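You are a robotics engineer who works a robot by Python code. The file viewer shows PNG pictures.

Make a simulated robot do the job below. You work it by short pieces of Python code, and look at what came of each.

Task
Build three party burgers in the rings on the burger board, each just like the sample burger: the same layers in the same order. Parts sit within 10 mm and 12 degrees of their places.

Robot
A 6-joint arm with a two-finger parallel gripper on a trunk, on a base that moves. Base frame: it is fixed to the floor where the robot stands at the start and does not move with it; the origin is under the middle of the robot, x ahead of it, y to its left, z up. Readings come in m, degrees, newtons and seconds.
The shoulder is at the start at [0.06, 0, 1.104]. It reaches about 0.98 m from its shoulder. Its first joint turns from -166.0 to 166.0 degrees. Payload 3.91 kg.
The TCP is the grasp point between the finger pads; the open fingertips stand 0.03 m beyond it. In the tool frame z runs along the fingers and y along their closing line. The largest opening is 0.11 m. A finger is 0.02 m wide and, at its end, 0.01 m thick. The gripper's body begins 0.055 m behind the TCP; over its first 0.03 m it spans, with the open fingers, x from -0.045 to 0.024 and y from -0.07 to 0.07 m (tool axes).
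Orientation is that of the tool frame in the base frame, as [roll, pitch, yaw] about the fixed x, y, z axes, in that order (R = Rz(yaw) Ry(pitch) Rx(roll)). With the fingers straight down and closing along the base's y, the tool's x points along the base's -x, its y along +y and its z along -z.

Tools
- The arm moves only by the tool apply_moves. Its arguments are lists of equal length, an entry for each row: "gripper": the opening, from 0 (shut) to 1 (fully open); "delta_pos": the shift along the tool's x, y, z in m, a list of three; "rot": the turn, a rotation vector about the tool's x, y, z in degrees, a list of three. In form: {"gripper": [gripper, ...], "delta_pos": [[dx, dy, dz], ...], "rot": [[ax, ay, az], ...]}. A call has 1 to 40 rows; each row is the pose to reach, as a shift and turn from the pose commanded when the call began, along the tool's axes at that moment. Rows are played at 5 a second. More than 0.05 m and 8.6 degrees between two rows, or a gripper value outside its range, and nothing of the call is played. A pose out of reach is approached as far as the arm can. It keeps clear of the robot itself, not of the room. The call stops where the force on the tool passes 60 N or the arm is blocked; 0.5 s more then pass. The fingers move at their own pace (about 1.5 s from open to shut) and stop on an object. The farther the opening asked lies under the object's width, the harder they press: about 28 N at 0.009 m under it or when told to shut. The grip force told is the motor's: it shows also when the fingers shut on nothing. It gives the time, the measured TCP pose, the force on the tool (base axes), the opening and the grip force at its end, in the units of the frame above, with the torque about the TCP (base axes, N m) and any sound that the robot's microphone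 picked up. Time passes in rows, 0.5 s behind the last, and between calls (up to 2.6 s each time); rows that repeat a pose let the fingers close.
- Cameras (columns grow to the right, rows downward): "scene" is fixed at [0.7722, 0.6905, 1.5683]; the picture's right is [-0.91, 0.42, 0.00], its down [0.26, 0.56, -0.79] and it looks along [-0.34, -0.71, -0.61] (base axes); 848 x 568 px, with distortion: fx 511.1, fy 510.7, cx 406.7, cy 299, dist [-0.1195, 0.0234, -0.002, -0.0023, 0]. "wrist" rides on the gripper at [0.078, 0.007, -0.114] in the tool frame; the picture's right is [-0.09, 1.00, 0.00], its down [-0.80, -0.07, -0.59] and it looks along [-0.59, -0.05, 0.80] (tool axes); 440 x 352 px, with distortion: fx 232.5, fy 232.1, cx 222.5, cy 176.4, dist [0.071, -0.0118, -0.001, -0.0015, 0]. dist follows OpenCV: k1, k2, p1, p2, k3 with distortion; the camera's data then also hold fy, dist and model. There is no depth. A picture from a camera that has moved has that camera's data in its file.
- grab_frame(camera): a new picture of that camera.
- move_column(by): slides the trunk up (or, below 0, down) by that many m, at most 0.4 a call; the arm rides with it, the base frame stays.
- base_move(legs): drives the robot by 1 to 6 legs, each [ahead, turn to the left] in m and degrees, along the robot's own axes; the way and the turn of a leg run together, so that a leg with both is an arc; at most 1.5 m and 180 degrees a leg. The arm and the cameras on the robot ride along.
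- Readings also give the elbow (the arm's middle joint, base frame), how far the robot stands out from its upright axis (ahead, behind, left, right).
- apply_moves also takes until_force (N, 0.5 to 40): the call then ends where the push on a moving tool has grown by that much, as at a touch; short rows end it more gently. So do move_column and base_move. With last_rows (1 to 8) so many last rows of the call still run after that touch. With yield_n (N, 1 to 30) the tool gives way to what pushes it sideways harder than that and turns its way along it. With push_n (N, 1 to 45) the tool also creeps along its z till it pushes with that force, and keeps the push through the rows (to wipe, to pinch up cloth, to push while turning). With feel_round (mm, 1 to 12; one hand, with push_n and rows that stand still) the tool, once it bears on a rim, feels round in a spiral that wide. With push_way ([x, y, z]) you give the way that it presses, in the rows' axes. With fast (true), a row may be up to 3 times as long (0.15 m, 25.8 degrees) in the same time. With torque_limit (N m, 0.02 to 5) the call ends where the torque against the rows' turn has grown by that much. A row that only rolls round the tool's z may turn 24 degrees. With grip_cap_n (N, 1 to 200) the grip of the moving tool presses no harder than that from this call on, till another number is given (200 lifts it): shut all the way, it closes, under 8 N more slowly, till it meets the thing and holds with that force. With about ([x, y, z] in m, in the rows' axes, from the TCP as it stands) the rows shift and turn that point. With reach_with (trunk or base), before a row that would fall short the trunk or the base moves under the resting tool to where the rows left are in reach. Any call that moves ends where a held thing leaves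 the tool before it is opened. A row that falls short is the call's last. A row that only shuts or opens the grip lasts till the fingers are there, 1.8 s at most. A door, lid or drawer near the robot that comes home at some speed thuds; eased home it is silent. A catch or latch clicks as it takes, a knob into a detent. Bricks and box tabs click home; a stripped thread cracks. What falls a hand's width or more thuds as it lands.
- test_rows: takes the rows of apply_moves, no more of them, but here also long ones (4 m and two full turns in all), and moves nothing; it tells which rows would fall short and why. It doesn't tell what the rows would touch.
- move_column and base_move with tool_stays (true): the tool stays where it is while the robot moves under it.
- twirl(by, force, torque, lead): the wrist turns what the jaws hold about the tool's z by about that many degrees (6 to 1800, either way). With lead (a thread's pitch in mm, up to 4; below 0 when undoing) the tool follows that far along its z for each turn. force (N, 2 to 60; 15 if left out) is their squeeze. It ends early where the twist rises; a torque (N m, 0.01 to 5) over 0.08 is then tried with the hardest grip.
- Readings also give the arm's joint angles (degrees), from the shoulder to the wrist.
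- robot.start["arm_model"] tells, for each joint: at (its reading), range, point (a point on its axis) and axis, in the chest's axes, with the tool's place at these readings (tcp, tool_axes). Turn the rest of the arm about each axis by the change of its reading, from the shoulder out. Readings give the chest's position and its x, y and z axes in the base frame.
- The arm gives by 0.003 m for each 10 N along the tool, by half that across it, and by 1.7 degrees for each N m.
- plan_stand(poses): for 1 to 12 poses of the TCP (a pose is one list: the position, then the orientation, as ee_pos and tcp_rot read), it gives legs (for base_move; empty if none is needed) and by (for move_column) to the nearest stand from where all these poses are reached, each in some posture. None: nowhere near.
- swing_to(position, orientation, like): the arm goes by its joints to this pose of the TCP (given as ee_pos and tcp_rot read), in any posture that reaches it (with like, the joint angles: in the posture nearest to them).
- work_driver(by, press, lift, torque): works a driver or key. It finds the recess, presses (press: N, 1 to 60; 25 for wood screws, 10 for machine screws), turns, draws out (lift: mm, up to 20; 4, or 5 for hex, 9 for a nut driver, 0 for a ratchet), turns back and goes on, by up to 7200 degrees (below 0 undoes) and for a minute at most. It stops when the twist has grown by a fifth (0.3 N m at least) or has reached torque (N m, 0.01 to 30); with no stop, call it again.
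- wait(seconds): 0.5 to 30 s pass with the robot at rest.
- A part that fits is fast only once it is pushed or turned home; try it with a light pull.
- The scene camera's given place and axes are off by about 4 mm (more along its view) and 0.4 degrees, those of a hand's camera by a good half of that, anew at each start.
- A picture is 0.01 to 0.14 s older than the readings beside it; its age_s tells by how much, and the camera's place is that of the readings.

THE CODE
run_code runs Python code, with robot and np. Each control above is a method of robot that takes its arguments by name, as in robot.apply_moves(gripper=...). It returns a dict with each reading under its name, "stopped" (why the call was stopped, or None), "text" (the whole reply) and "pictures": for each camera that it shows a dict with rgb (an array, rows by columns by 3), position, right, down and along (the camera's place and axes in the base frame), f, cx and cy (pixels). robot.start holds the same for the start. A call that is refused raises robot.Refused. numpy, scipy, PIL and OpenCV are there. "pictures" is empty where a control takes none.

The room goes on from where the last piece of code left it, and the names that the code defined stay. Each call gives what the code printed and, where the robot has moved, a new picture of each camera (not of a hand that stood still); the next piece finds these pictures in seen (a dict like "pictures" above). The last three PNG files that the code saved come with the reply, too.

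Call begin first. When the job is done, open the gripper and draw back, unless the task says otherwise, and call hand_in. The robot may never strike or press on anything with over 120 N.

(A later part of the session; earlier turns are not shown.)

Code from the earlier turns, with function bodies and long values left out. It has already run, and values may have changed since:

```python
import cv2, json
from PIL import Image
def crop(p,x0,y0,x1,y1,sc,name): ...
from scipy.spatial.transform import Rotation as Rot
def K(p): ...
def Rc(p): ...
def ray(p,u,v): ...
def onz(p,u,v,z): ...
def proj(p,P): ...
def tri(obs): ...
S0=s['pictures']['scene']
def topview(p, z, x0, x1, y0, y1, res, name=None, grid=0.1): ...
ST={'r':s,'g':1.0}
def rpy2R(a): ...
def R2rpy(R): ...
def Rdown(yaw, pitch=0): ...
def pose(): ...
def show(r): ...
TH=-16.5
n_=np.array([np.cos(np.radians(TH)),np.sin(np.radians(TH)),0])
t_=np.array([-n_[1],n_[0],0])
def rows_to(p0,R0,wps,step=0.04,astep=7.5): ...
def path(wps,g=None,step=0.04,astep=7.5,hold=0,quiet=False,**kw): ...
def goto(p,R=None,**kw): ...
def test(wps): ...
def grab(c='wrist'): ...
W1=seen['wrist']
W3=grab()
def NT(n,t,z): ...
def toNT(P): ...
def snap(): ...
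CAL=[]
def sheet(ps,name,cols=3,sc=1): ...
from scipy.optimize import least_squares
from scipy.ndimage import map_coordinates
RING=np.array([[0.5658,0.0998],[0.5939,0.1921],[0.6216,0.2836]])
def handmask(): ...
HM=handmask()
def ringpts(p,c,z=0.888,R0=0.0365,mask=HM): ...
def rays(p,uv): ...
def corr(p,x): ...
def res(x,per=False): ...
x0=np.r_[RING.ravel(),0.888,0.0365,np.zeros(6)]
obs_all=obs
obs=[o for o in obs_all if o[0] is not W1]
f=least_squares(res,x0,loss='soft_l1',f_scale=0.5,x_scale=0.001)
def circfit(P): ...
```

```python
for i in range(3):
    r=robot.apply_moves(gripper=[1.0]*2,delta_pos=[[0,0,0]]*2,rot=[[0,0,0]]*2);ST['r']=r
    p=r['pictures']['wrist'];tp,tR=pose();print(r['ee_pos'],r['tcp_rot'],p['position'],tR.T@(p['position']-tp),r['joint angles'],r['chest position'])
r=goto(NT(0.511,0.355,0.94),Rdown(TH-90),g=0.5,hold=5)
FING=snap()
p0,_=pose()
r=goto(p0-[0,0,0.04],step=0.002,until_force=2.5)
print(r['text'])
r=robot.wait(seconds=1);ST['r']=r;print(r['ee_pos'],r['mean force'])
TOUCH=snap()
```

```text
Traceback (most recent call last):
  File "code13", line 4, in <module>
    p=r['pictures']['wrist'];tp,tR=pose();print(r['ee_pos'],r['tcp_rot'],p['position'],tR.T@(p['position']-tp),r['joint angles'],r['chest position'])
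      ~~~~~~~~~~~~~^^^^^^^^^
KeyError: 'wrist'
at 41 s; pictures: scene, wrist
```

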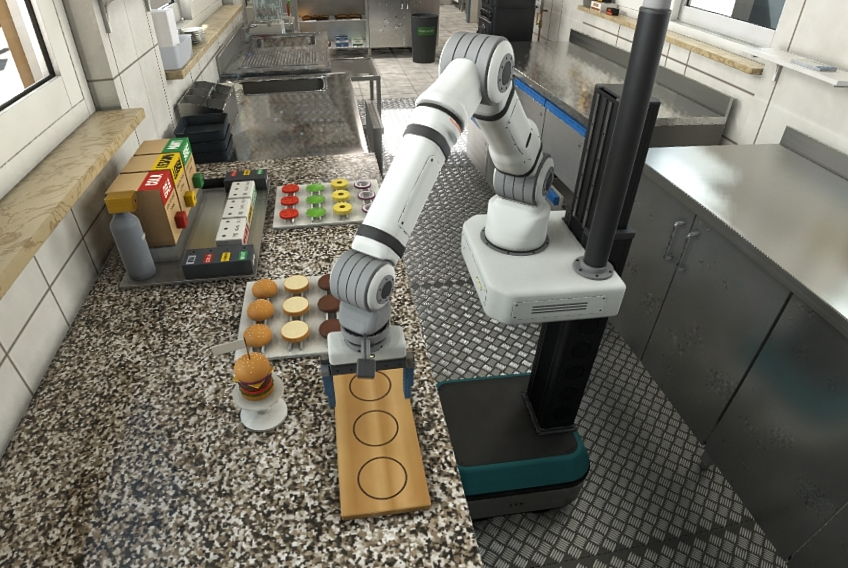

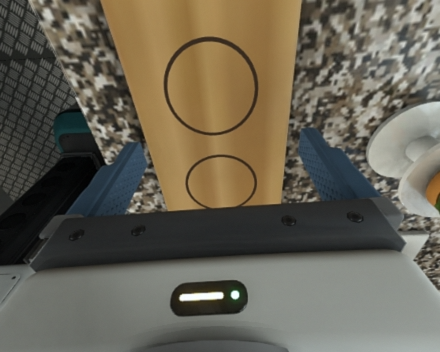

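```python
for i in range(3):
    r=robot.apply_moves(gripper=[1.0]*2,delta_pos=[[0,0,0]]*2,rot=[[0,0,0]]*2);ST['r']=r
    p=grab();tp,tR=pose();print(r['ee_pos'],r['tcp_rot'],p['position'],tR.T@(p['position']-tp),r['joint angles'],r['chest position'])
r=goto(NT(0.511,0.355,0.945),Rdown(TH-90),g=0.5,hold=5)
FING=snap()
p0,_=pose()
r=goto(p0-[0,0,0.04],step=0.0015,until_force=2.5)
print(r['text'])
r=robot.wait(seconds=1);ST['r']=r;print(r['ee_pos'],r['mean force'])
TOUCH=snap()
```

```text
[0.5881, 0.1702, 0.969] [-180.0, 0.1, 73.7] [0.6165 0.2417 1.0846] [ 0.0764  0.0072 -0.1157] [-50.5, 40.2, 0.0, 90.1, -0.1, 49.6, 138.5] [0.0286, -0.1271, 1.1039]
[0.5881, 0.1702, 0.969] [-180.0, 0.1, 73.7] [0.6165 0.2417 1.0846] [ 0.0764  0.0072 -0.1157] [-50.5, 40.2, 0.0, 90.1, -0.1, 49.6, 138.5] [0.0286, -0.1271, 1.1039]
[0.5881, 0.1702, 0.969] [-180.0, 0.1, 73.7] [0.6165 0.2417 1.0846] [ 0.0764  0.0072 -0.1157] [-50.5, 40.2, 0.0, 90.1, -0.1, 49.6, 138.5] [0.0286, -0.1271, 1.1039]
t 43.6 pos [0.591, 0.195, 0.9452] rot [-180.0, -0.2, 73.3] F [0.3, -0.3, 0.0] w 0.0552 gf 0.1 stop None
t 47.4 pos [0.5897, 0.1961, 0.9263] rot [-180.0, -0.2, 73.3] F [0.3, -0.1, 1.5] w 0.0551 gf 0.0 stop stopped in row 16: the force on the tool changed by as much as was asked; the commanded pose now lies on the row's line, as far along as the tool got
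clock: 47.4
ee_pos: [0.5897, 0.1961, 0.9263]
tcp_rot: [-180.0, -0.2, 73.3]
force: [0.3, -0.1, 1.5]
wrist_torque: [0.02, -0.01, 0.0]
gripper_width: 0.0551
grip_force: 0.0
joint angles: [-52.4, 45.8, 0.0, 87.2, 0.1, 46.8, 140.6]
elbow: [0.343, 0.0284, 1.3574]
joints allow a turn about the tool's z of: [30.0, -310.0]
trunk travel left (down, up): [-0.529, 0.081]
robot x, y, heading: [0.0296, -0.126, -18.2]
stands out: [0.49, 0.26, 0.586, 0.263]
chest position: [0.0286, -0.1271, 1.1039]
chest axes: [[0.9491, -0.3148, -0.0001], [0.3148, 0.9491, -0.0001], [0.0001, 0.0, 1.0]]
stopped in row 16: the force on the tool changed by as much as was asked; the commanded pose now lies on the row's line, as far along as the tool got
[0.5897, 0.1961, 0.9263] [0.03, 0.25, 0.56]
at 48 s; pictures: scene, wrist
```

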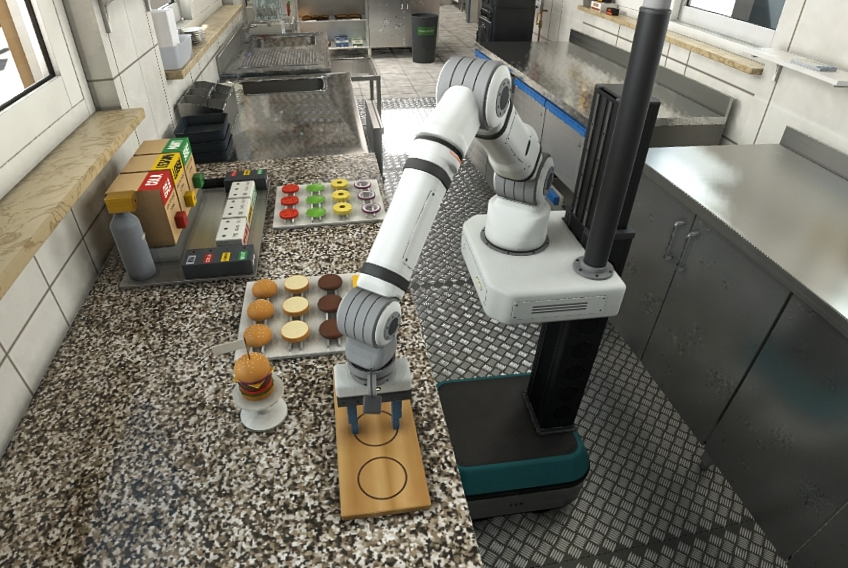

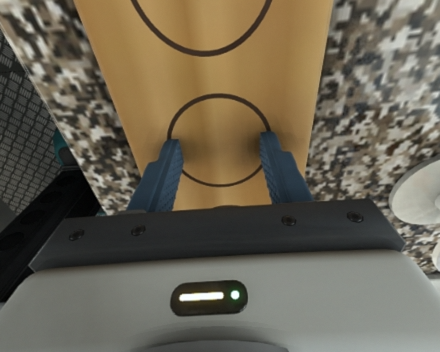

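```python
ZB=0.8963
r=goto(pose()[0]+[0,0,0.08],hold=1)
HM2=np.ones((352,440),np.uint8)
cv2.fillPoly(HM2,[np.array([(0,352),(0,230),(120,205),(160,135),(186,134),(188,170),(178,205),(265,200),(255,165),(256,128),(280,126),(315,195),(440,194),(440,352)])],0)
views=CAL+[FING,TOUCH]
obs=[]
RING=np.array([NT(0.5105,0.2588,0)[:2],NT(0.5108,0.3552,0)[:2],NT(0.5112,0.4515,0)[:2]])
for i,p in enumerate(views):
    pc=corr(p,np.array([0.001,-0.0006,-0.008,0,0,0]))
    for k in range(3):
        q=ringpts(pc,RING[k],z=0.895,mask=HM if i<7 else HM2)
        if len(q)>10: obs.append((i,k,rays(p,q)))
def res2(x):
    o=[]
    for i,k,d in obs:
        q=corr(corr(views[i],x[7:13]),x[13+6*i:19+6*i]);D=d@Rc(q);P=q['position']+D*((ZB-q['position'][2])/D[:,2])[:,None]
        o.append((np.linalg.norm(P[:,:2]-x[2*k:2*k+2],axis=1)-x[6])/0.0004)
    e=x[13:].reshape(-1,6)
    return np.r_[np.concatenate(o),x[7:10]/np.array([.003,.003,.006]),x[10:13]/0.005,(e[:,:3]/0.0006).ravel(),(e[:,3:]/0.0015).ravel()]
f=least_squares(res2,np.r_[RING.ravel(),0.036,np.zeros(6+6*len(views))],x_scale=0.001,loss='soft_l1',f_scale=2)
print(f.x[:13],np.sqrt(np.mean(f.fun**2)));print(f.x[13:].reshape(-1,6))
XC=f.x[7:13];RING=f.x[:6].reshape(3,2);print([toNT([*c,0]) for c in RING])
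q=corr(TOUCH,XC);print('cam in tool',TOUCH['tR'].T@(q['position']-TOUCH['tp']))
im=cv2.resize(TOUCH['rgb'],None,fx=4,fy=4,interpolation=cv2.INTER_CUBIC)
for sy in(-1,1):
    P=[TOUCH['tp']+TOUCH['tR']@np.array([x,sy*y,0.03]) for x,y in[(.01,.0275),(.01,.0375),(-.01,.0375),(-.01,.0275)]]
    cv2.polylines(im,[np.round((proj(q,P)+.5)*4-.5).astype(np.int32)],True,(255,0,0),1)
Image.fromarray(im[300:900,450:1350]).save('a.png')
```

```text
t 49.3 pos [0.5881, 0.1962, 1.0044] rot [-180.0, -0.2, 73.3] F [0.9, 0.3, 0.4] w 0.0552 gf 0.0 stop None
[ 0.5634  0.1051  0.5905  0.1958  0.6175  0.2865  0.0358  0.0011 -0.0016
 -0.0053 -0.0008  0.0041 -0.0003] 0.23907015021311792
[[-0.0005  0.0004  0.0003 -0.0011 -0.0012  0.0014]
 [-0.     -0.0002  0.      0.0002 -0.0006  0.0012]
 [ 0.0002  0.0003  0.0005  0.0001 -0.0004 -0.0005]
 [ 0.0005 -0.0006 -0.0005  0.0004  0.0008  0.0004]
 [-0.      0.0001  0.0002 -0.      0.0003 -0.0006]
 [-0.      0.     -0.0004  0.      0.0002 -0.0001]
 [-0.0003 -0.0011  0.0007  0.0013  0.0005 -0.0011]
 [ 0.0003  0.     -0.0007 -0.0001  0.0006 -0.0003]
 [-0.0001  0.0008 -0.0003 -0.0008  0.0001 -0.0002]]
[array([0.5103, 0.2608, 0.    ]), array([0.5105, 0.3554, 0.    ]), array([0.5107, 0.4501, 0.    ])]
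cam in tool [ 0.0819  0.0097 -0.1161]
at 49 s; pictures: scene, wrist, a.png
```

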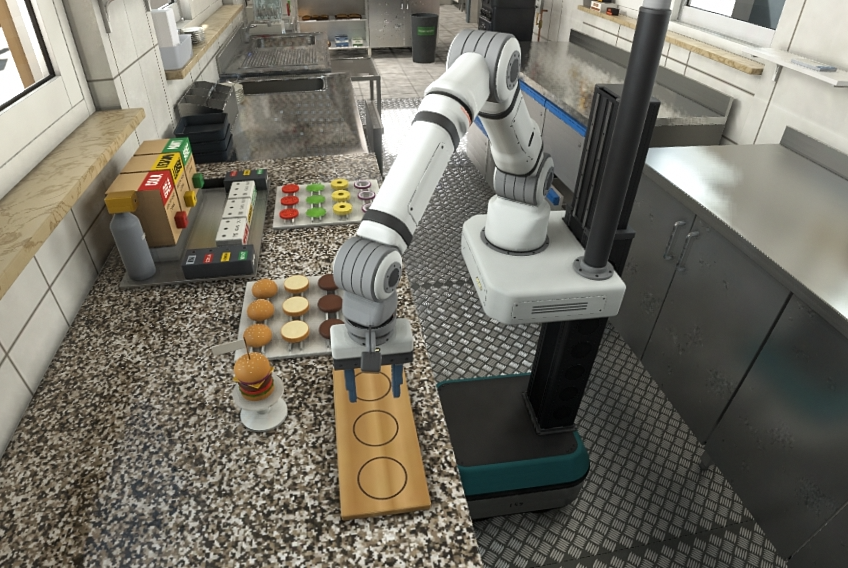

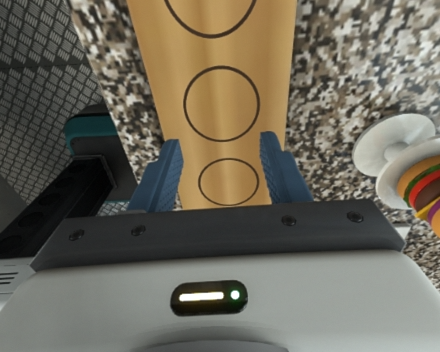

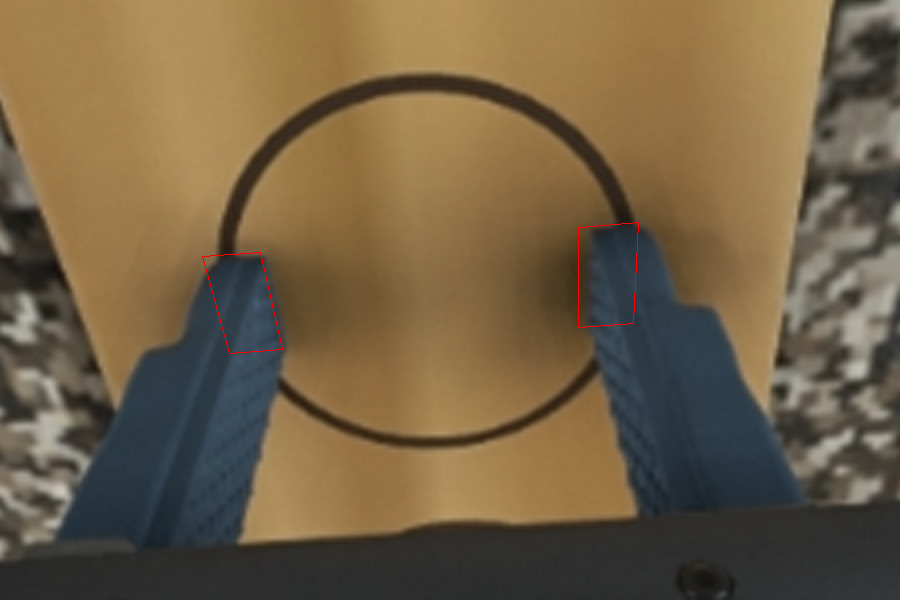

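```python
# mean camera mount in tool frame
Tp=np.mean([p['tR'].T@(p['position']-p['tp']) for p in views],0)
TR=Rot.from_matrix([p['tR'].T@Rc(p).T for p in views]).mean().as_matrix()
print(Tp,TR.T)
Tp=(Tp+np.array([0.078,0.007,-0.114]))/2
def snap():
    p=dict(grab()); tp,tR=pose()
    Rcam=Rot.from_matrix([Rc(p).T,tR@TR]).mean().as_matrix()
    tR2=Rcam@TR.T
    tp2=(tp+(p['position']-tR2@Tp))/2
    p['position']=tp2+tR2@Tp;p['right'],p['down'],p['along']=Rcam.T
    p['tp'],p['tR'],p['w']=tp2,tR2,ST['r']['gripper_width']
    return corr(p,XC)
V1=[]
for (n,t,z,yaw,pit) in [(0.56,0.03,1.05,-90,0),(0.62,0.03,1.06,0,0),(0.70,0.03,1.03,0,0),(0.55,0.03,1.02,0,0),(0.53,0.05,1.03,90,0),(0.66,0.05,1.03,90,0)]:
    r=goto(NT(n,t,z),Rdown(TH+yaw,pit),g=1.0,hold=3,quiet=True)
    V1.append(snap())
sheet(V1,'a.png')
```

```text
[ 0.0776  0.0069 -0.1142] [[-0.0883  0.9961 -0.0001]
 [-0.8015 -0.0712 -0.5937]
 [-0.5914 -0.0523  0.8047]]
at 63 s; pictures: scene, wrist, a.png
```

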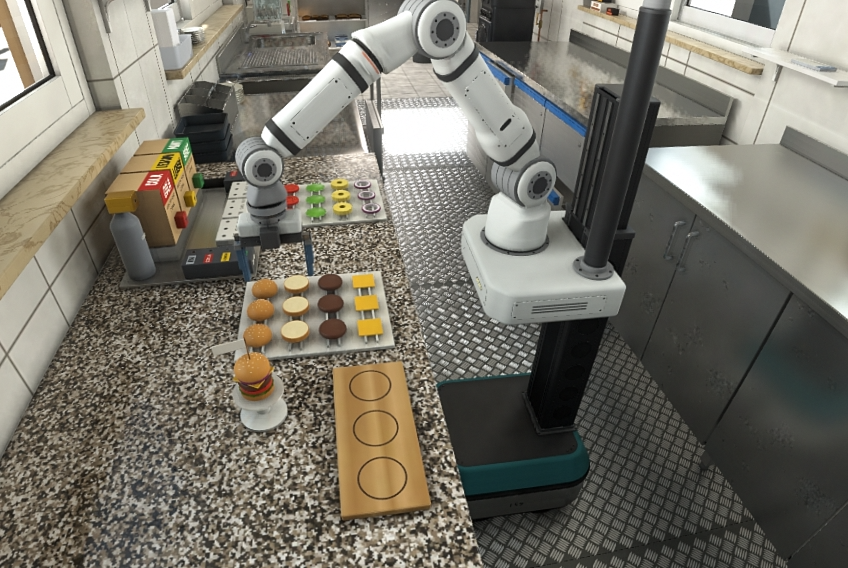

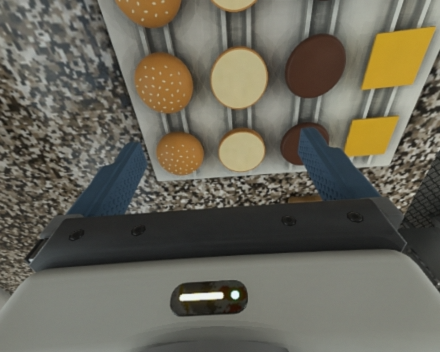

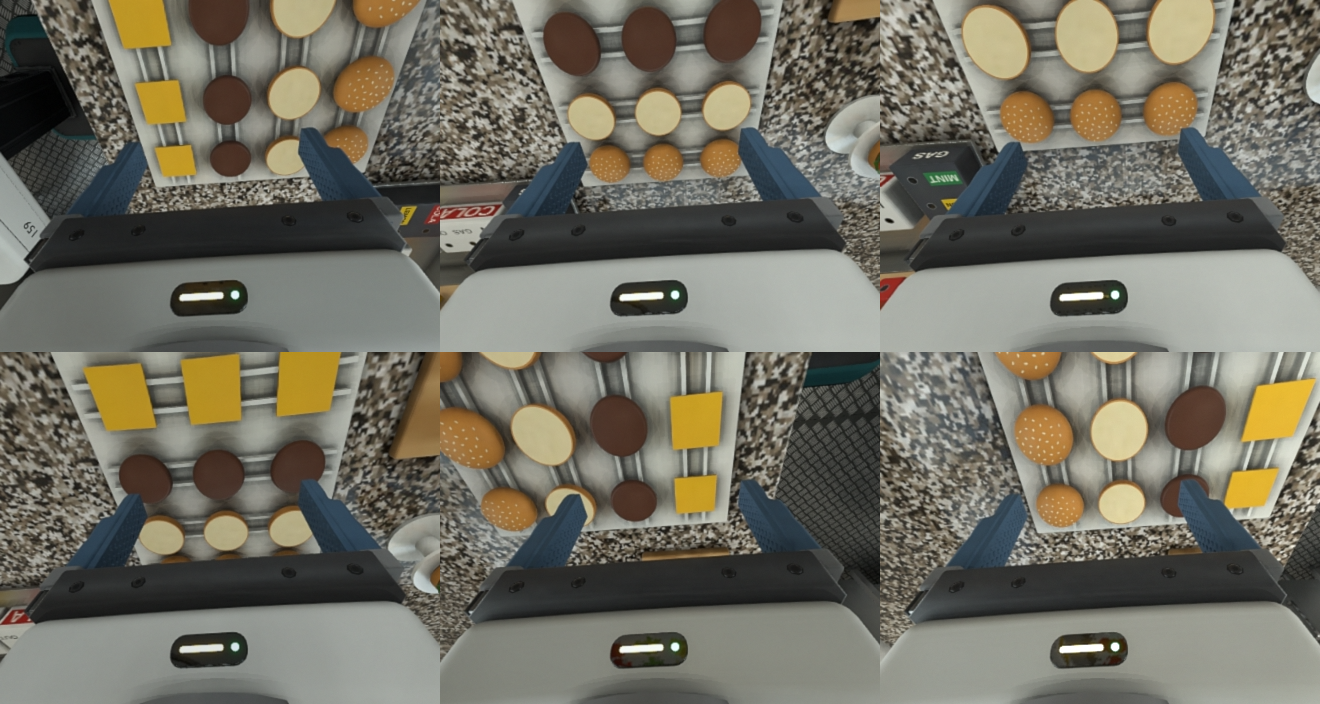

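```python
V2=[]
r=goto(NT(0.56,-0.15,1.1),Rdown(TH+90),quiet=True)
for (n,t,z,yaw,pit) in [(0.55,-0.43,1.06,90,0),(0.62,-0.47,1.04,90,0),(0.62,-0.47,1.05,0,0),(0.50,-0.47,1.02,0,0),(0.50,-0.50,1.03,-90,0),(0.62,-0.50,1.04,-90,0)]:
    r=goto(NT(n,t,z),Rdown(TH+yaw,pit),g=1.0,hold=3,quiet=True)
    V2.append(snap())
sheet(V2,'a.png')
```

```text
at 78 s; pictures: scene, wrist, a.png
```

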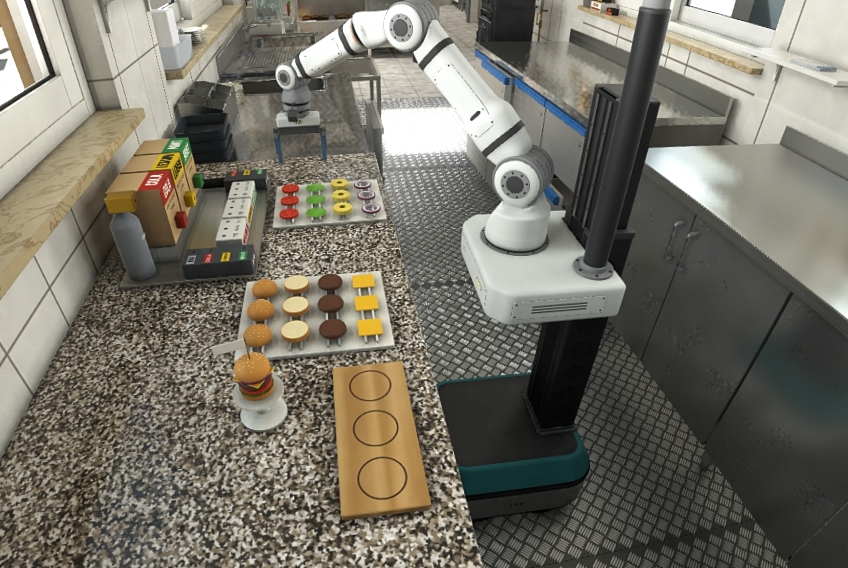

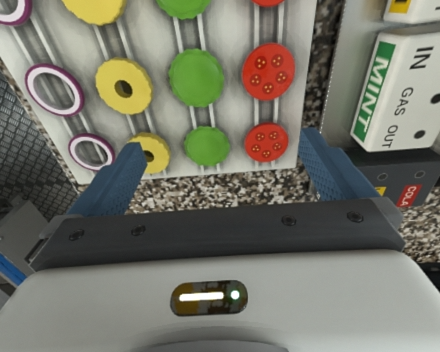

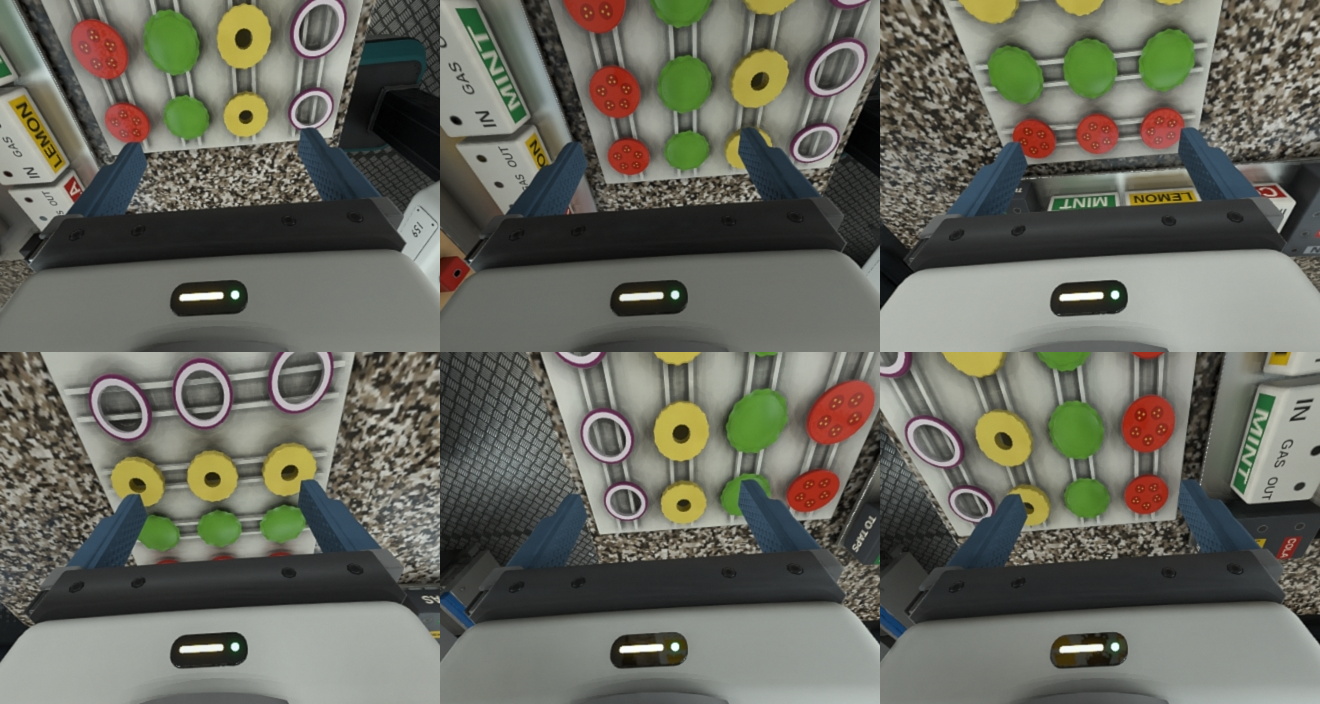

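```python
spx={'top':[(258,335),(260.5,310),(265,288)],'bun':[(295,330),(295.5,305.5),(296.5,283)],'patty':[(332.5,328),(330.5,303),(330,281.5)],'cheese':[(370,327),(366.5,302.5),(363.5,281)],
'tom':[(289,213),(289.5,200),(290.5,188)],'let':[(316,212),(315.5,199),(315,187)],'pine':[(342.5,207.5),(340.5,195),(339.5,183)],'onion':[(371.3,208),(366.5,195),(362.5,184)]}
zg={'top':0.915,'bun':0.91,'patty':0.908,'cheese':0.9,'tom':0.903,'let':0.9,'pine':0.908,'onion':0.9}
A={k:[onz(S0,*uv,zg[k]-0.006)+[-0.001,0.006,0.006] for uv in v] for k,v in spx.items()}
UP=4
def seg(p,kind):
    im=cv2.resize(p['rgb'],None,fx=UP,fy=UP,interpolation=cv2.INTER_CUBIC).astype(float)
    r,g,b=im[...,0],im[...,1],im[...,2]
    if kind in('top','bun','pine','cheese'): m=(r-b)>(42 if kind!='cheese' else 80)
    if kind=='buntop': m=((r-b)>30)&(g>0.86*r)&(g>140)
    if kind=='patty': m=(r-g)>15
    if kind=='tom': m=(r-g)>55
    if kind=='let': m=(g-b)>42
    if kind=='onion': m=((r+b)/2-g)>17
    return m.astype(np.uint8)
def outline(p,kind,c,hm=HM,rad=0.036):
    if kind=='cheese': rad=0.04
    a=np.radians(np.arange(0,360,10))
    X=(np.array(c)-p['position'])@Rc(p).T
    if X[2]<0.05: return None
    uvc=proj(p,c)[0]
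    if not(0<uvc[0]<439 and 0<uvc[1]<200): return None
    m=seg(p,kind)
    roi=np.zeros_like(m);uv=proj(p,np.stack([c[0]+rad*np.cos(a),c[1]+rad*np.sin(a),np.full(36,c[2])],1))
    cv2.fillPoly(roi,[np.round((uv+.5)*UP).astype(np.int32)],1)
    cs,_=cv2.findContours(m,cv2.RETR_EXTERNAL,cv2.CHAIN_APPROX_NONE)
    best=None
    for q in cs:
        if len(q)<150: continue
        fr=roi[q[:,0,1],q[:,0,0]].mean()
        if fr>0.6 and (best is None or len(q)>len(best)): best=q
    if best is None: return None
    q=(best[::8,0]+.5)/UP-.5
    ok=(q[:,0]>2)&(q[:,0]<437)&(q[:,1]>2)&(hm[np.clip(q[:,1].astype(int),0,351),np.clip(q[:,0].astype(int),0,439)]>0)
    return q[ok] if ok.sum()>15 else None
def cylres(x,ob):
    cx,cy,R,zb,zt=x;o=[]
    for pos,D in ob:
        dz=D[:,:2]/D[:,2:3];a=pos[:2]-pos[2]*dz-[cx,cy]
        z=np.clip(-(a*dz).sum(1)/(dz*dz).sum(1),min(zb,zt),max(zb,zt))
        o.append(np.linalg.norm(a+dz*z[:,None],axis=1)-R)
    return np.concatenate(o)*1000
def fitcyl(V,kind,c,h=None,zb=None,R=None,hm=HM):
    ob=[]
    for p in V:
        q=outline(p,kind,c,hm)
        if q is not None: ob.append((p['position'],rays(p,q)@Rc(p)))
    def full(x):
        y=x.copy()
        if zb is not None:y[3]=zb
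        if h is not None:y[4]=y[3]+h
        if R is not None:y[2]=R
        return y
    f=least_squares(lambda x:cylres(full(x),ob),[c[0],c[1],0.027,c[2]-0.008,c[2]],x_scale=0.001,loss='soft_l1',f_scale=0.5)
    return full(f.x),len(ob),float(np.sqrt(np.mean(f.fun**2)))
FIT={}
for kind,V,h,key in [('buntop',V1,0,'bun'),('bun',V1,None,'bun'),('patty',V1,None,'patty'),('top',V1,None,'top'),('tom',V2,None,'tom'),('let',V2,None,'let'),('onion',V2,None,'onion'),('pine',V2,None,'pine')]:
    FIT[kind]=[]
    for c in A[key]:
        try:
            x,nv,e=fitcyl(V,kind,c,h);FIT[kind].append(x);print(kind,toNT([*x[:2],0])[:2],x[2:],nv,round(e,2))
        except Exception as ex: print(kind,'fail',ex)
```

```text
buntop [0.6423 0.105 ] [0.0261 0.9119 0.9119] 5 0.84
buntop [0.642  0.0254] [0.026  0.9121 0.9121] 6 0.64
buntop [ 0.6424 -0.0554] [0.0264 0.9106 0.9106] 4 0.51
bun [0.6424 0.1051] [0.0277 0.9029 0.9102] 5 1.05
bun [0.642  0.0254] [0.0274 0.9029 0.9114] 6 0.61
bun [ 0.6424 -0.0556] [0.0279 0.9021 0.9084] 4 0.44
patty [0.5683 0.1048] [0.0261 0.9034 0.9065] 4 0.68
patty [0.5695 0.0232] [0.0262 0.9056 0.9035] 5 0.61
patty [ 0.5677 -0.0545] [0.0263 0.9053 0.9053] 3 0.43
top fail need at least one array to concatenate
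top fail need at least one array to concatenate
top [ 0.7112 -0.0488] [0.0273 0.9021 0.9107] 3 0.43
tom [ 0.6679 -0.4005] [0.0256 0.9014 0.9054] 3 0.8
tom [ 0.6692 -0.4795] [0.0258 0.8985 0.9037] 5 0.68
tom [ 0.6697 -0.5595] [0.0263 0.9    0.9031] 4 0.7
let [ 0.595  -0.4007] [0.028  0.8999 0.8999] 4 0.76
let [ 0.5956 -0.48  ] [0.0282 0.8988 0.8988] 6 0.76
let [ 0.5962 -0.5606] [0.0282 0.898  0.898 ] 4 0.75
onion [ 0.4429 -0.3982] [0.0245 0.9011 0.9041] 3 1.74
onion [ 0.448  -0.4806] [0.0258 0.9013 0.9013] 5 1.61
onion [ 0.4529 -0.555 ] [0.0256 0.9017 0.9043] 3 1.67
pine [ 0.5213 -0.4008] [0.0268 0.9004 0.9104] 3 0.59
pine [ 0.5217 -0.4802] [0.0267 0.8998 0.9091] 5 0.71
pine [ 0.5218 -0.5603] [0.0267 0.8997 0.9099] 3 3.53
at 78 s; pictures: none, as the robot has not moved
```

```python
R=Rdown(TH-90,50)
wps=[(NT(0.57,-0.33,1.06),Rdown(TH-90,25)),(NT(0.57,-0.335,0.965),R)]
print(test(wps))
r=path(wps,hold=3);print(r['joint angles'])
SV2=snap()
crop(SV2['rgb'][::-1,::-1],60,130,380,250,4,'a.png')
```

```text
every row is in reach
t 80.2 pos [0.4533, -0.4842, 0.964] rot [179.9, 50.0, 73.3] F [-0.1, 0.3, -0.1] w 0.1099 gf 0.0 stop None
[6.2, 34.5, 0.0, 119.7, -76.2, 51.3, 146.5]
at 80 s; pictures: scene, wrist, a.png
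```

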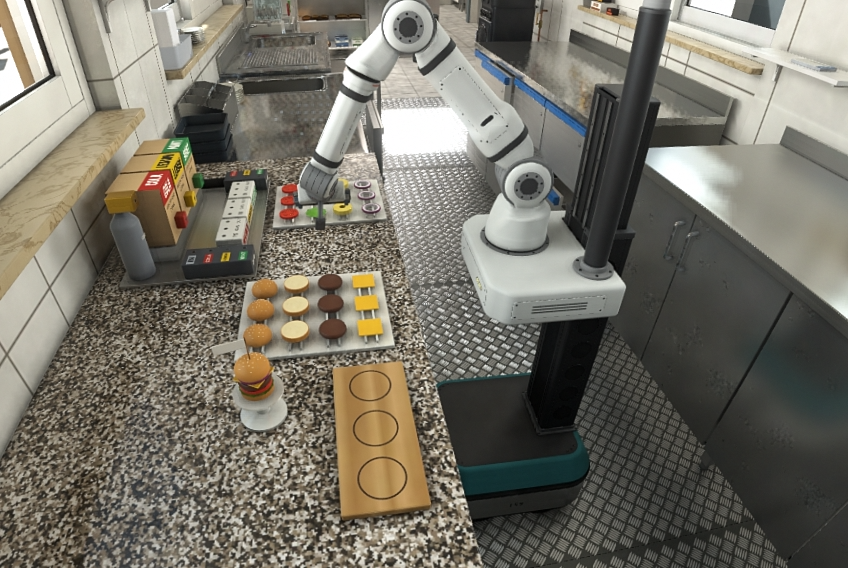

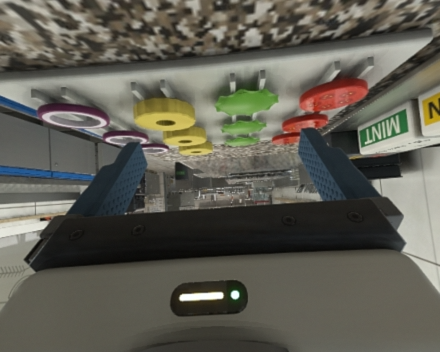

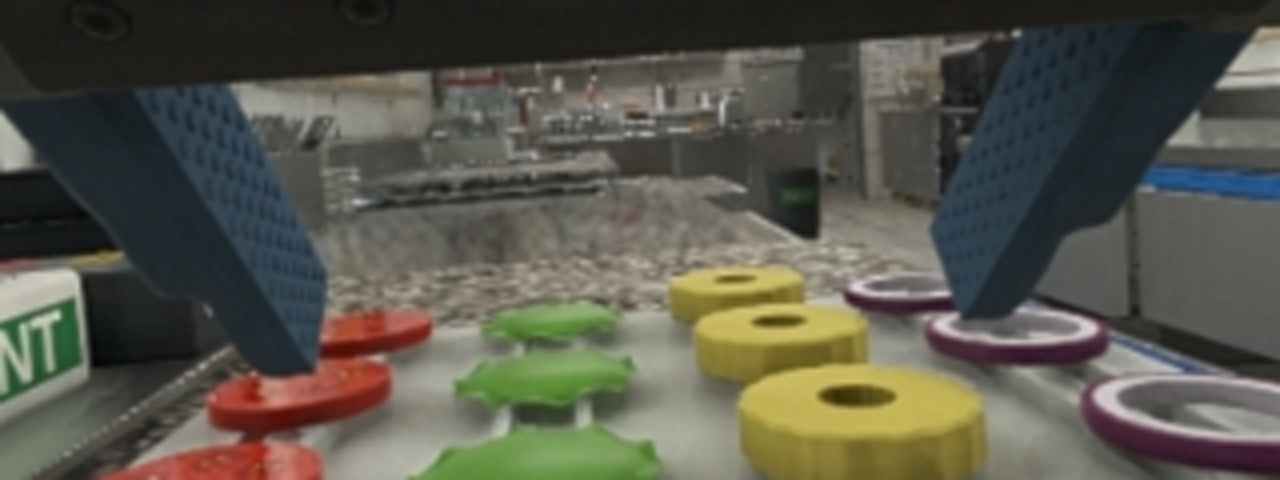

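```python
r=path([(NT(0.57,-0.33,1.05),Rdown(TH-90,25)),(NT(0.53,-0.2,1.06),Rdown(TH-90))],hold=1)
def circ(c,R,z,N=72):
    a=np.linspace(0,2*np.pi,N,endpoint=False);return np.stack([c[0]+R*np.cos(a),c[1]+R*np.sin(a),np.full(N,z)],1)
def overlay(p,curves,box,sc,name=None,flip=False):
    im=cv2.resize(p['rgb'],None,fx=sc,fy=sc,interpolation=cv2.INTER_CUBIC)
    for P,col in curves:
        cv2.polylines(im,[np.round((proj(p,P)+.5)*sc-.5).astype(np.int32)],True,col,1)
    x0,y0,x1,y1=box;o=im[y0*sc:y1*sc,x0*sc:x1*sc]
    if flip:o=o[::-1,::-1]
    if name:Image.fromarray(o).save(name)
    return o
cur=[]
for k,R_,h in [('tom',0.026,0.007),('let',0.027,0.004),('pine',0.027,0.010),('onion',0.026,0.006)]:
    for x in FIT[k][:1]:
        cur+= [(circ(x,R_,0.898),(0,0,255)),(circ(x,R_,0.898+h),(0,255,255))]
o1=overlay(SV2,cur,(200,50,385,140),7,None,True);o2=overlay(SV2,[],(200,50,385,140),7,None,True)
Image.fromarray(np.vstack([o1,o2])).save('a.png')
overlay(SV2,cur,(25,65,210,155),7,'b.png',True);
```

```text
t 82.4 pos [0.4509, -0.343, 1.0603] rot [179.8, 0.2, 73.7] F [0.0, -0.4, 0.1] w 0.1099 gf 0.1 stop None
at 82 s; pictures: scene, wrist, a.png, b.png
```

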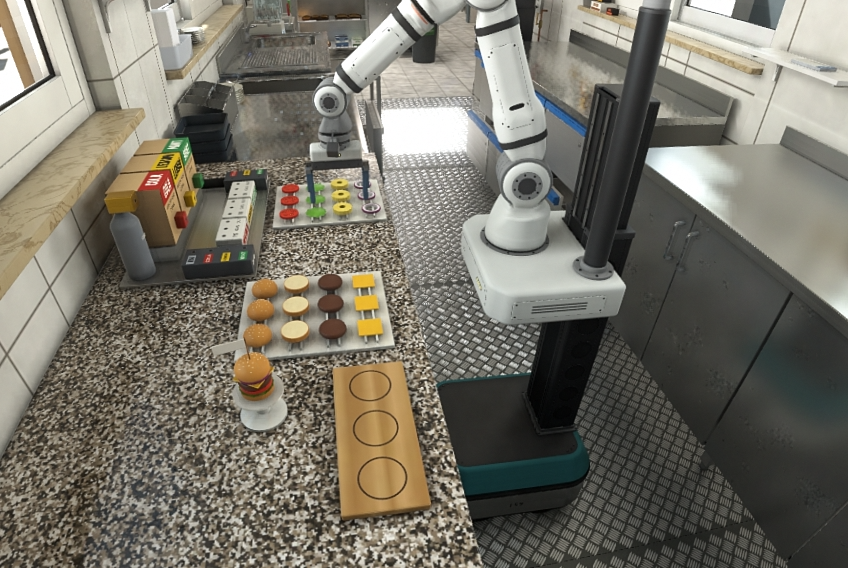

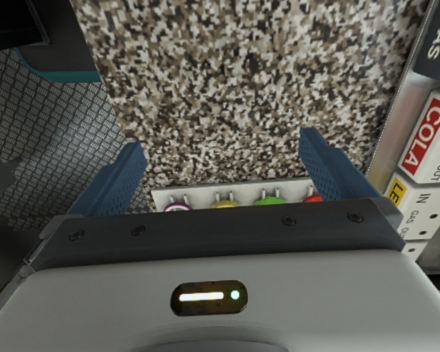

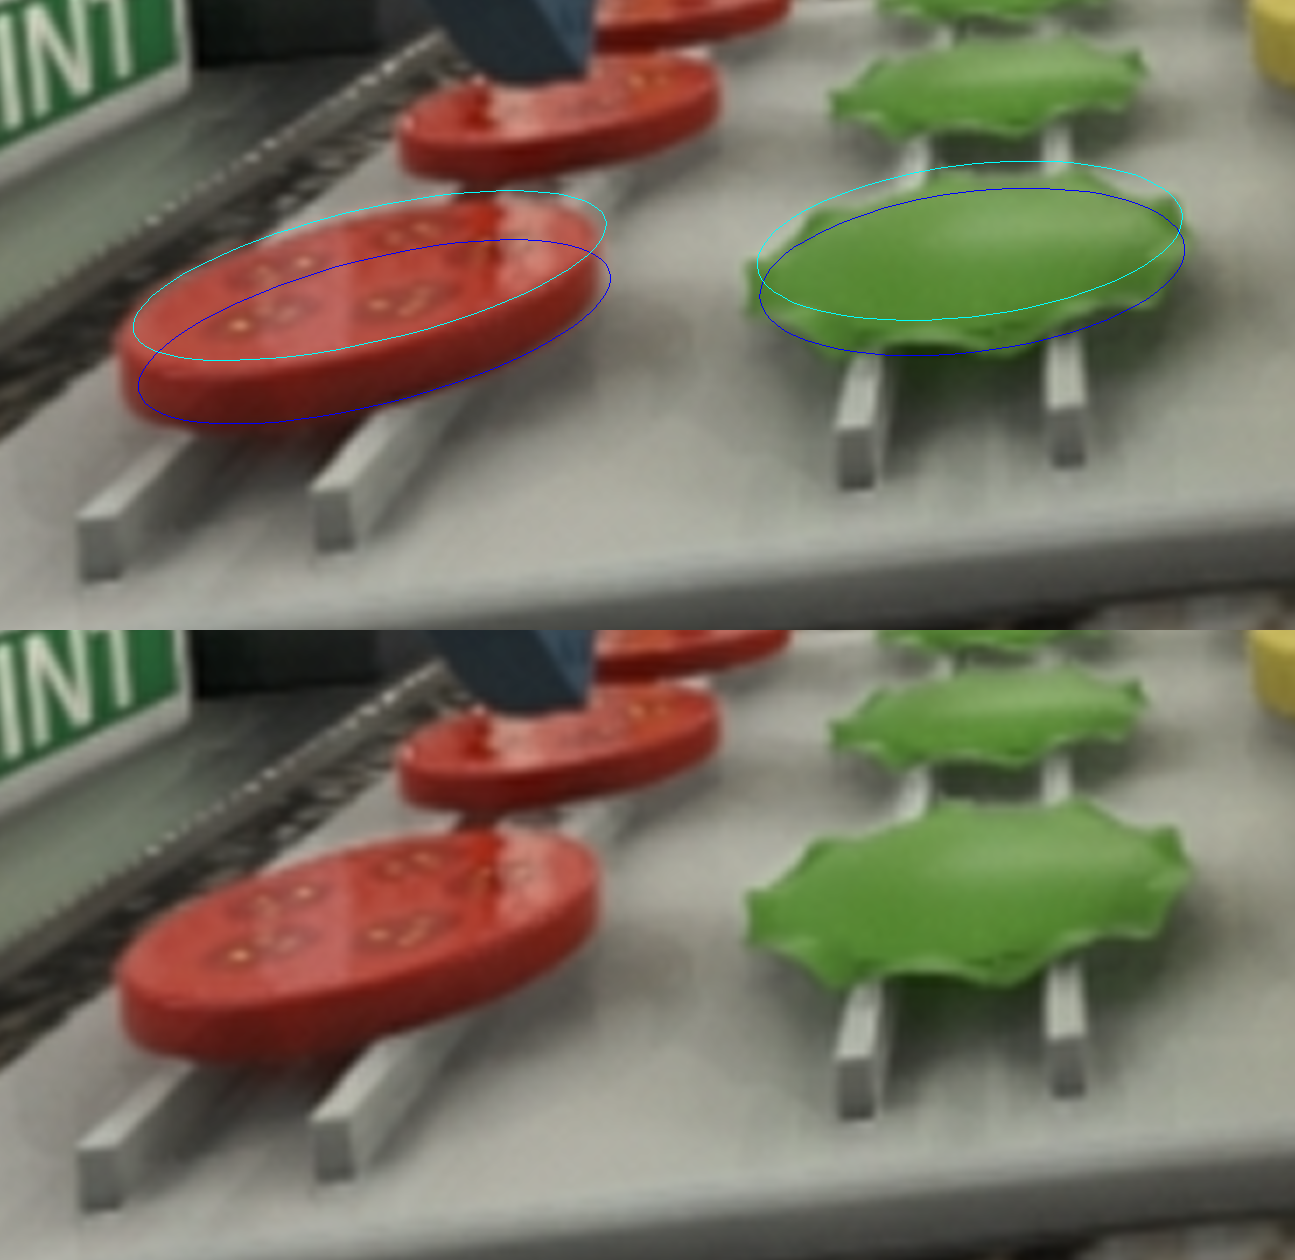

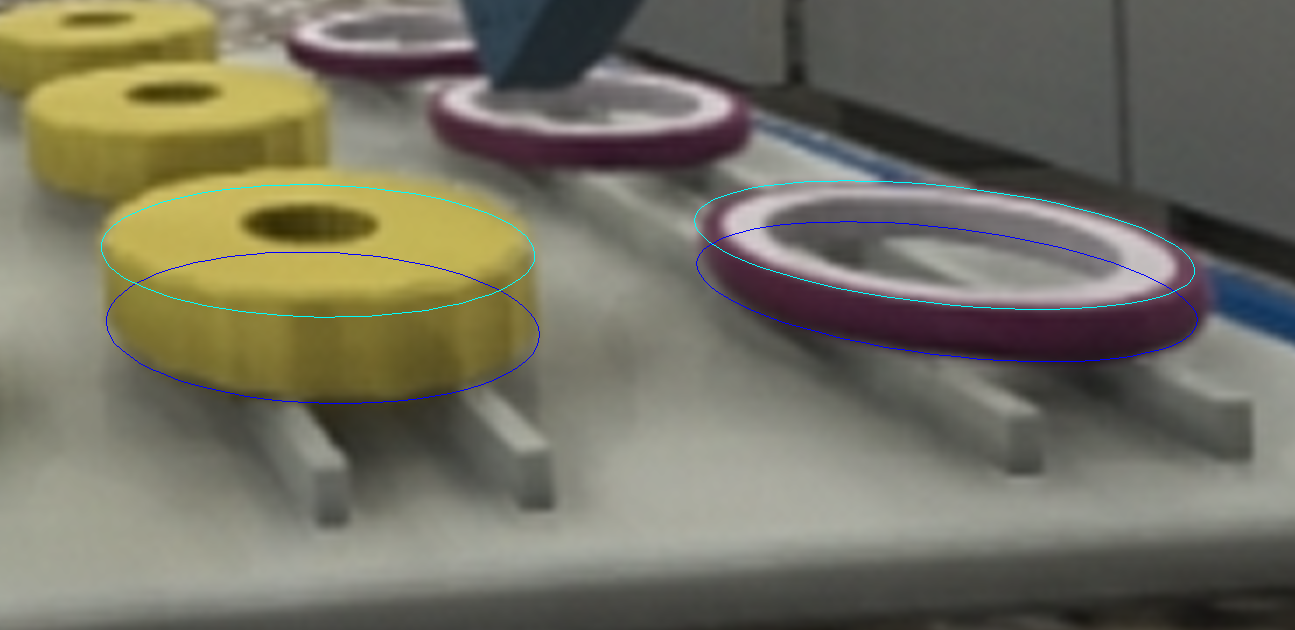

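```python
def fitsq(V,c,z=None,hm=HM,yaw0=TH):
    ob=[]
    for p in V:
        q=outline(p,'cheese',c,hm)
        if q is not None: ob.append((p['position'],rays(p,q)@Rc(p)))
    def rs(x):
        o=[];a=np.radians(x[4]*1000)
        for pos,D in ob:
            zz=x[3] if z is None else z
            P=(pos+D*((zz-pos[2])/D[:,2])[:,None])[:,:2]-x[:2]
            u=P@[np.cos(a),np.sin(a)];v=P@[-np.sin(a),np.cos(a)]
            o.append(np.maximum(abs(u),abs(v))-x[2])
        return np.concatenate(o)*1000
    f=least_squares(rs,[c[0],c[1],0.024,c[2],yaw0/1000],x_scale=0.001,loss='soft_l1',f_scale=0.5)
    x=f.x.copy();x[4]*=1000
    return x,len(ob),float(np.sqrt(np.mean(f.fun**2)))
FIT['cheese']=[]
for c in A['cheese']:
    x,nv,e=fitsq(V1,c);FIT['cheese'].append(x);print(toNT([*x[:2],0])[:2],x[2:],nv,e)
FIT['top']=[]
for t in (0.105,0.025,-0.055):
    x,nv,e=fitcyl(V1,'top',NT(0.714,t,0.908));FIT['top'].append(x);print('top',toNT([*x[:2],0])[:2],x[2:],nv,e)
# sample cheese corners
W3c=corr(W3,XC)
for nm,(cu,cv) in dict(L=(182,432),F=(520,432),R=(664,392)).items():
    u=439-(150+(cu+.5)/7-.5);v=351-(100+(cv+.5)/7-.5);print(nm,u,v,ray(W3c,u,v)[1])
topview(S0,0.985,0.68,0.83,0.0,0.17,0.0002,'a.png',grid=0.02);
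```

```text
[0.495  0.1053] [  0.0238   0.9001 -16.7245] 4 0.4619701310082048
[0.495  0.0259] [  0.0237   0.9001 -16.5425] 4 0.4870215983711166
[ 0.4947 -0.0528] [  0.0235   0.9018 -16.6582] 2 0.14758362363782826
top [0.7154 0.1047] [0.0273 0.9001 0.9106] 4 0.8339004303033358
top [0.7152 0.0251] [0.0272 0.8999 0.9102] 5 0.6391017488046558
top [ 0.7124 -0.0505] [0.0274 0.8978 0.9078] 3 0.41166033256362256
L 263.42857142857144 189.71428571428572 [ 0.9829 -0.1654 -0.0809]
F 215.14285714285714 189.71428571428572 [ 0.9273 -0.3621 -0.0949]
R 194.57142857142856 195.42857142857144 [ 0.893  -0.4437 -0.0756]
at 82 s; pictures: a.png
```

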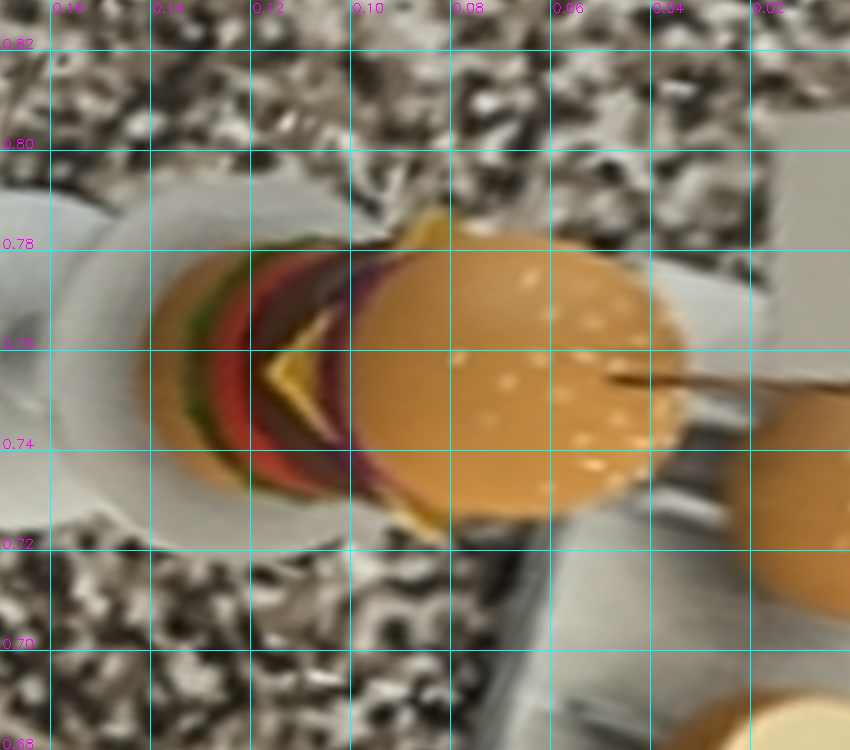

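```python
def meas():
    p=snap();return p['tp'],p['tR'],p
def setest():
    tp,tR,_=meas();ST['cp'],ST['cR']=tp,tR
def mv(wps,g=None,step=0.04,astep=7.5,hold=2,gain=0.4,verbose=False,**kw):
    """move through waypoints, tracking the commanded pose (filtered with the readings)"""
    if g is not None: ST['g']=g
    p0,R0=ST['cp'],ST['cR']
    wps=[(np.array(p,float),R0 if R is None else R) for p,R in wps]
    dp,rv=rows_to(p0,R0,wps,step,astep)
    dp+=[dp[-1]]*hold;rv+=[rv[-1]]*hold
    assert len(dp)<=40,len(dp)
    r=robot.apply_moves(gripper=[ST['g']]*len(dp),delta_pos=dp,rot=rv,**kw);ST['r']=r
    tp,tR,pic=meas();ST['pic']=pic
    pt,Rt=wps[-1];e=tp-pt;w=Rot.from_matrix(Rt.T@tR).as_rotvec()
    if r['stopped']:
        ST['cp'],ST['cR']=tp,tR
    else:
        k=max(gain,min(0.9,np.linalg.norm(pt-p0)*3)) if gain>0 else 0
        ST['cp']=pt+k*e;ST['cR']=Rt@Rot.from_rotvec(w*min(gain,0.35)).as_matrix()
    if verbose or r['stopped']:
        print('t',r['clock'],'nt',toNT(tp),'err mm',(toNT(e)*1000).round(1),'deg',np.degrees(w).round(2),'F',r.get('mean force',r['force']),'w',r['gripper_width'],'gf',r['grip_force'],r['stopped'] or '',[l for l in r['text'].split('\n') if 'sound' in l.lower() or 'hear' in l.lower()])
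    return r
setest()
R=Rdown(TH)
mv([(NT(0.5045,0.025,1.0),R)],g=0.07/0.11,verbose=True)
mv([(NT(0.5045,0.025,0.96),R)],verbose=True)
mv([(NT(0.5045,0.025,0.938),R)],verbose=True,step=0.01)
overlay(ST['pic'],[],(100,50,340,210),4,'a.png');
```

```text
t 85.3 nt [0.5042 0.0268 1.0016] err mm [-0.3  1.8  1.6] deg [-0.17  0.34 -0.02] F [0.24, 0.12, -0.09] w 0.07 gf 0.0  []
t 86.2 nt [0.5052 0.0248 0.9608] err mm [ 0.7 -0.2  0.8] deg [-0.21  0.44  0.04] F [0.38, -0.19, -0.05] w 0.07 gf 0.0  []
t 87.2 nt [0.504  0.026  0.9382] err mm [-0.5  1.   0.2] deg [-0.11  0.   -0.02] F [0.04, 0.09, 0.25] w 0.07 gf 0.1  []
at 87 s; pictures: scene, wrist, a.png
```

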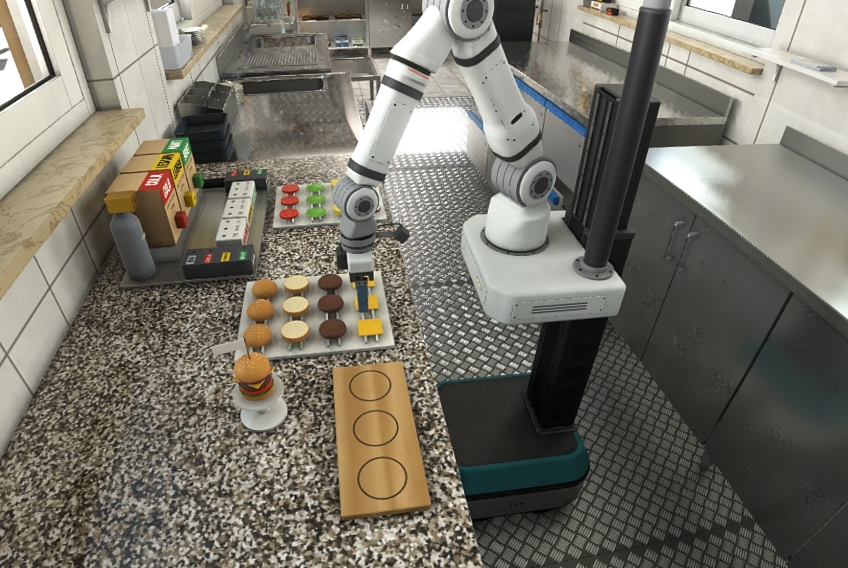

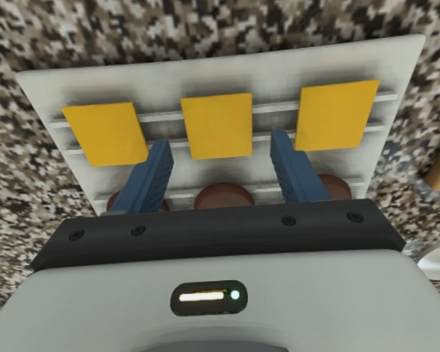

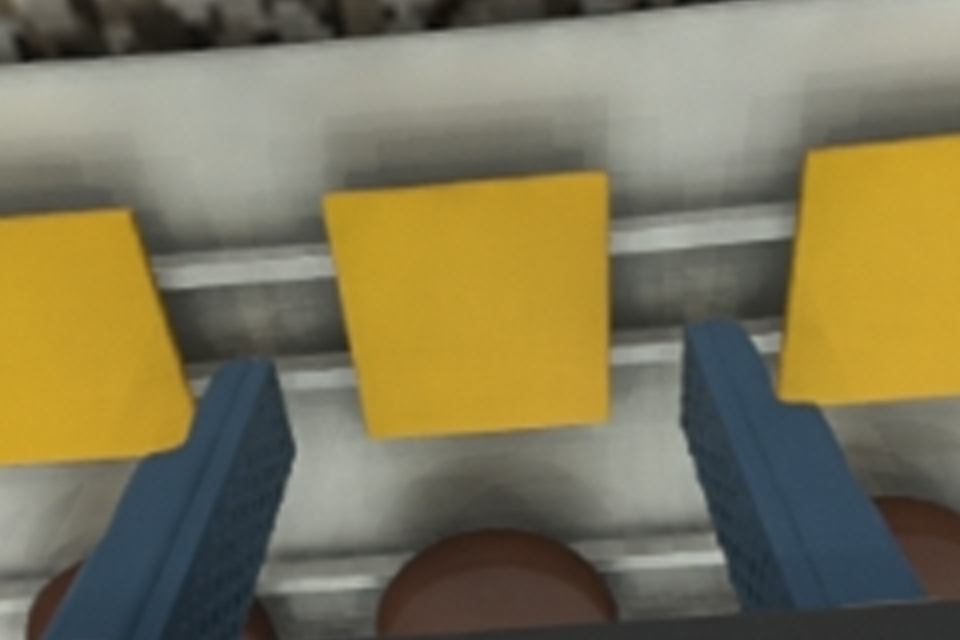

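```python
r=mv([(NT(0.5045,0.025,0.923),R)],verbose=True,step=0.0006,until_force=2.0,hold=0)
r=robot.wait(seconds=0.6);print(r['ee_pos'],r['mean force']);ST['r']=r
TP=ST['pic']
mv([(NT(0.5045,0.025,0.96),R)],verbose=True,step=0.02)
for c in FIT['cheese']:
    x,nv,e=fitsq([TP],[*c[:2],0.9],z=0.9,hm=np.ones_like(HM));print(toNT([*x[:2],0])[:2],x[2:],nv,e)
```

```text
t 92.3 nt [0.5041 0.0258 0.9269] err mm [-0.4  0.8  3.9] deg [-0.08  0.   -0.09] F [0.3, 0.0, 0.8] w 0.07 gf 0.0 stopped in row 23: the force on the tool changed by as much as was asked; the commanded pose now lies on the row's line, as far along as the tool got []
[0.4906, -0.1187, 0.9271] [-0.36, 0.33, 0.37]
t 93.7 nt [0.5057 0.0246 0.9594] err mm [ 1.2 -0.4 -0.6] deg [-0.07 -0.01 -0.06] F [-0.39, -0.36, 0.37] w 0.07 gf 0.1  []
[0.4931 0.1061] [  0.0237   0.9    -16.5163] 1 0.5058600227900365
[0.493  0.0268] [  0.0236   0.9    -16.5378] 1 0.20652861767636682
[ 0.493  -0.0526] [  0.0237   0.9    -16.5721] 1 1.0431151104358543
at 94 s; pictures: scene, wrist
```

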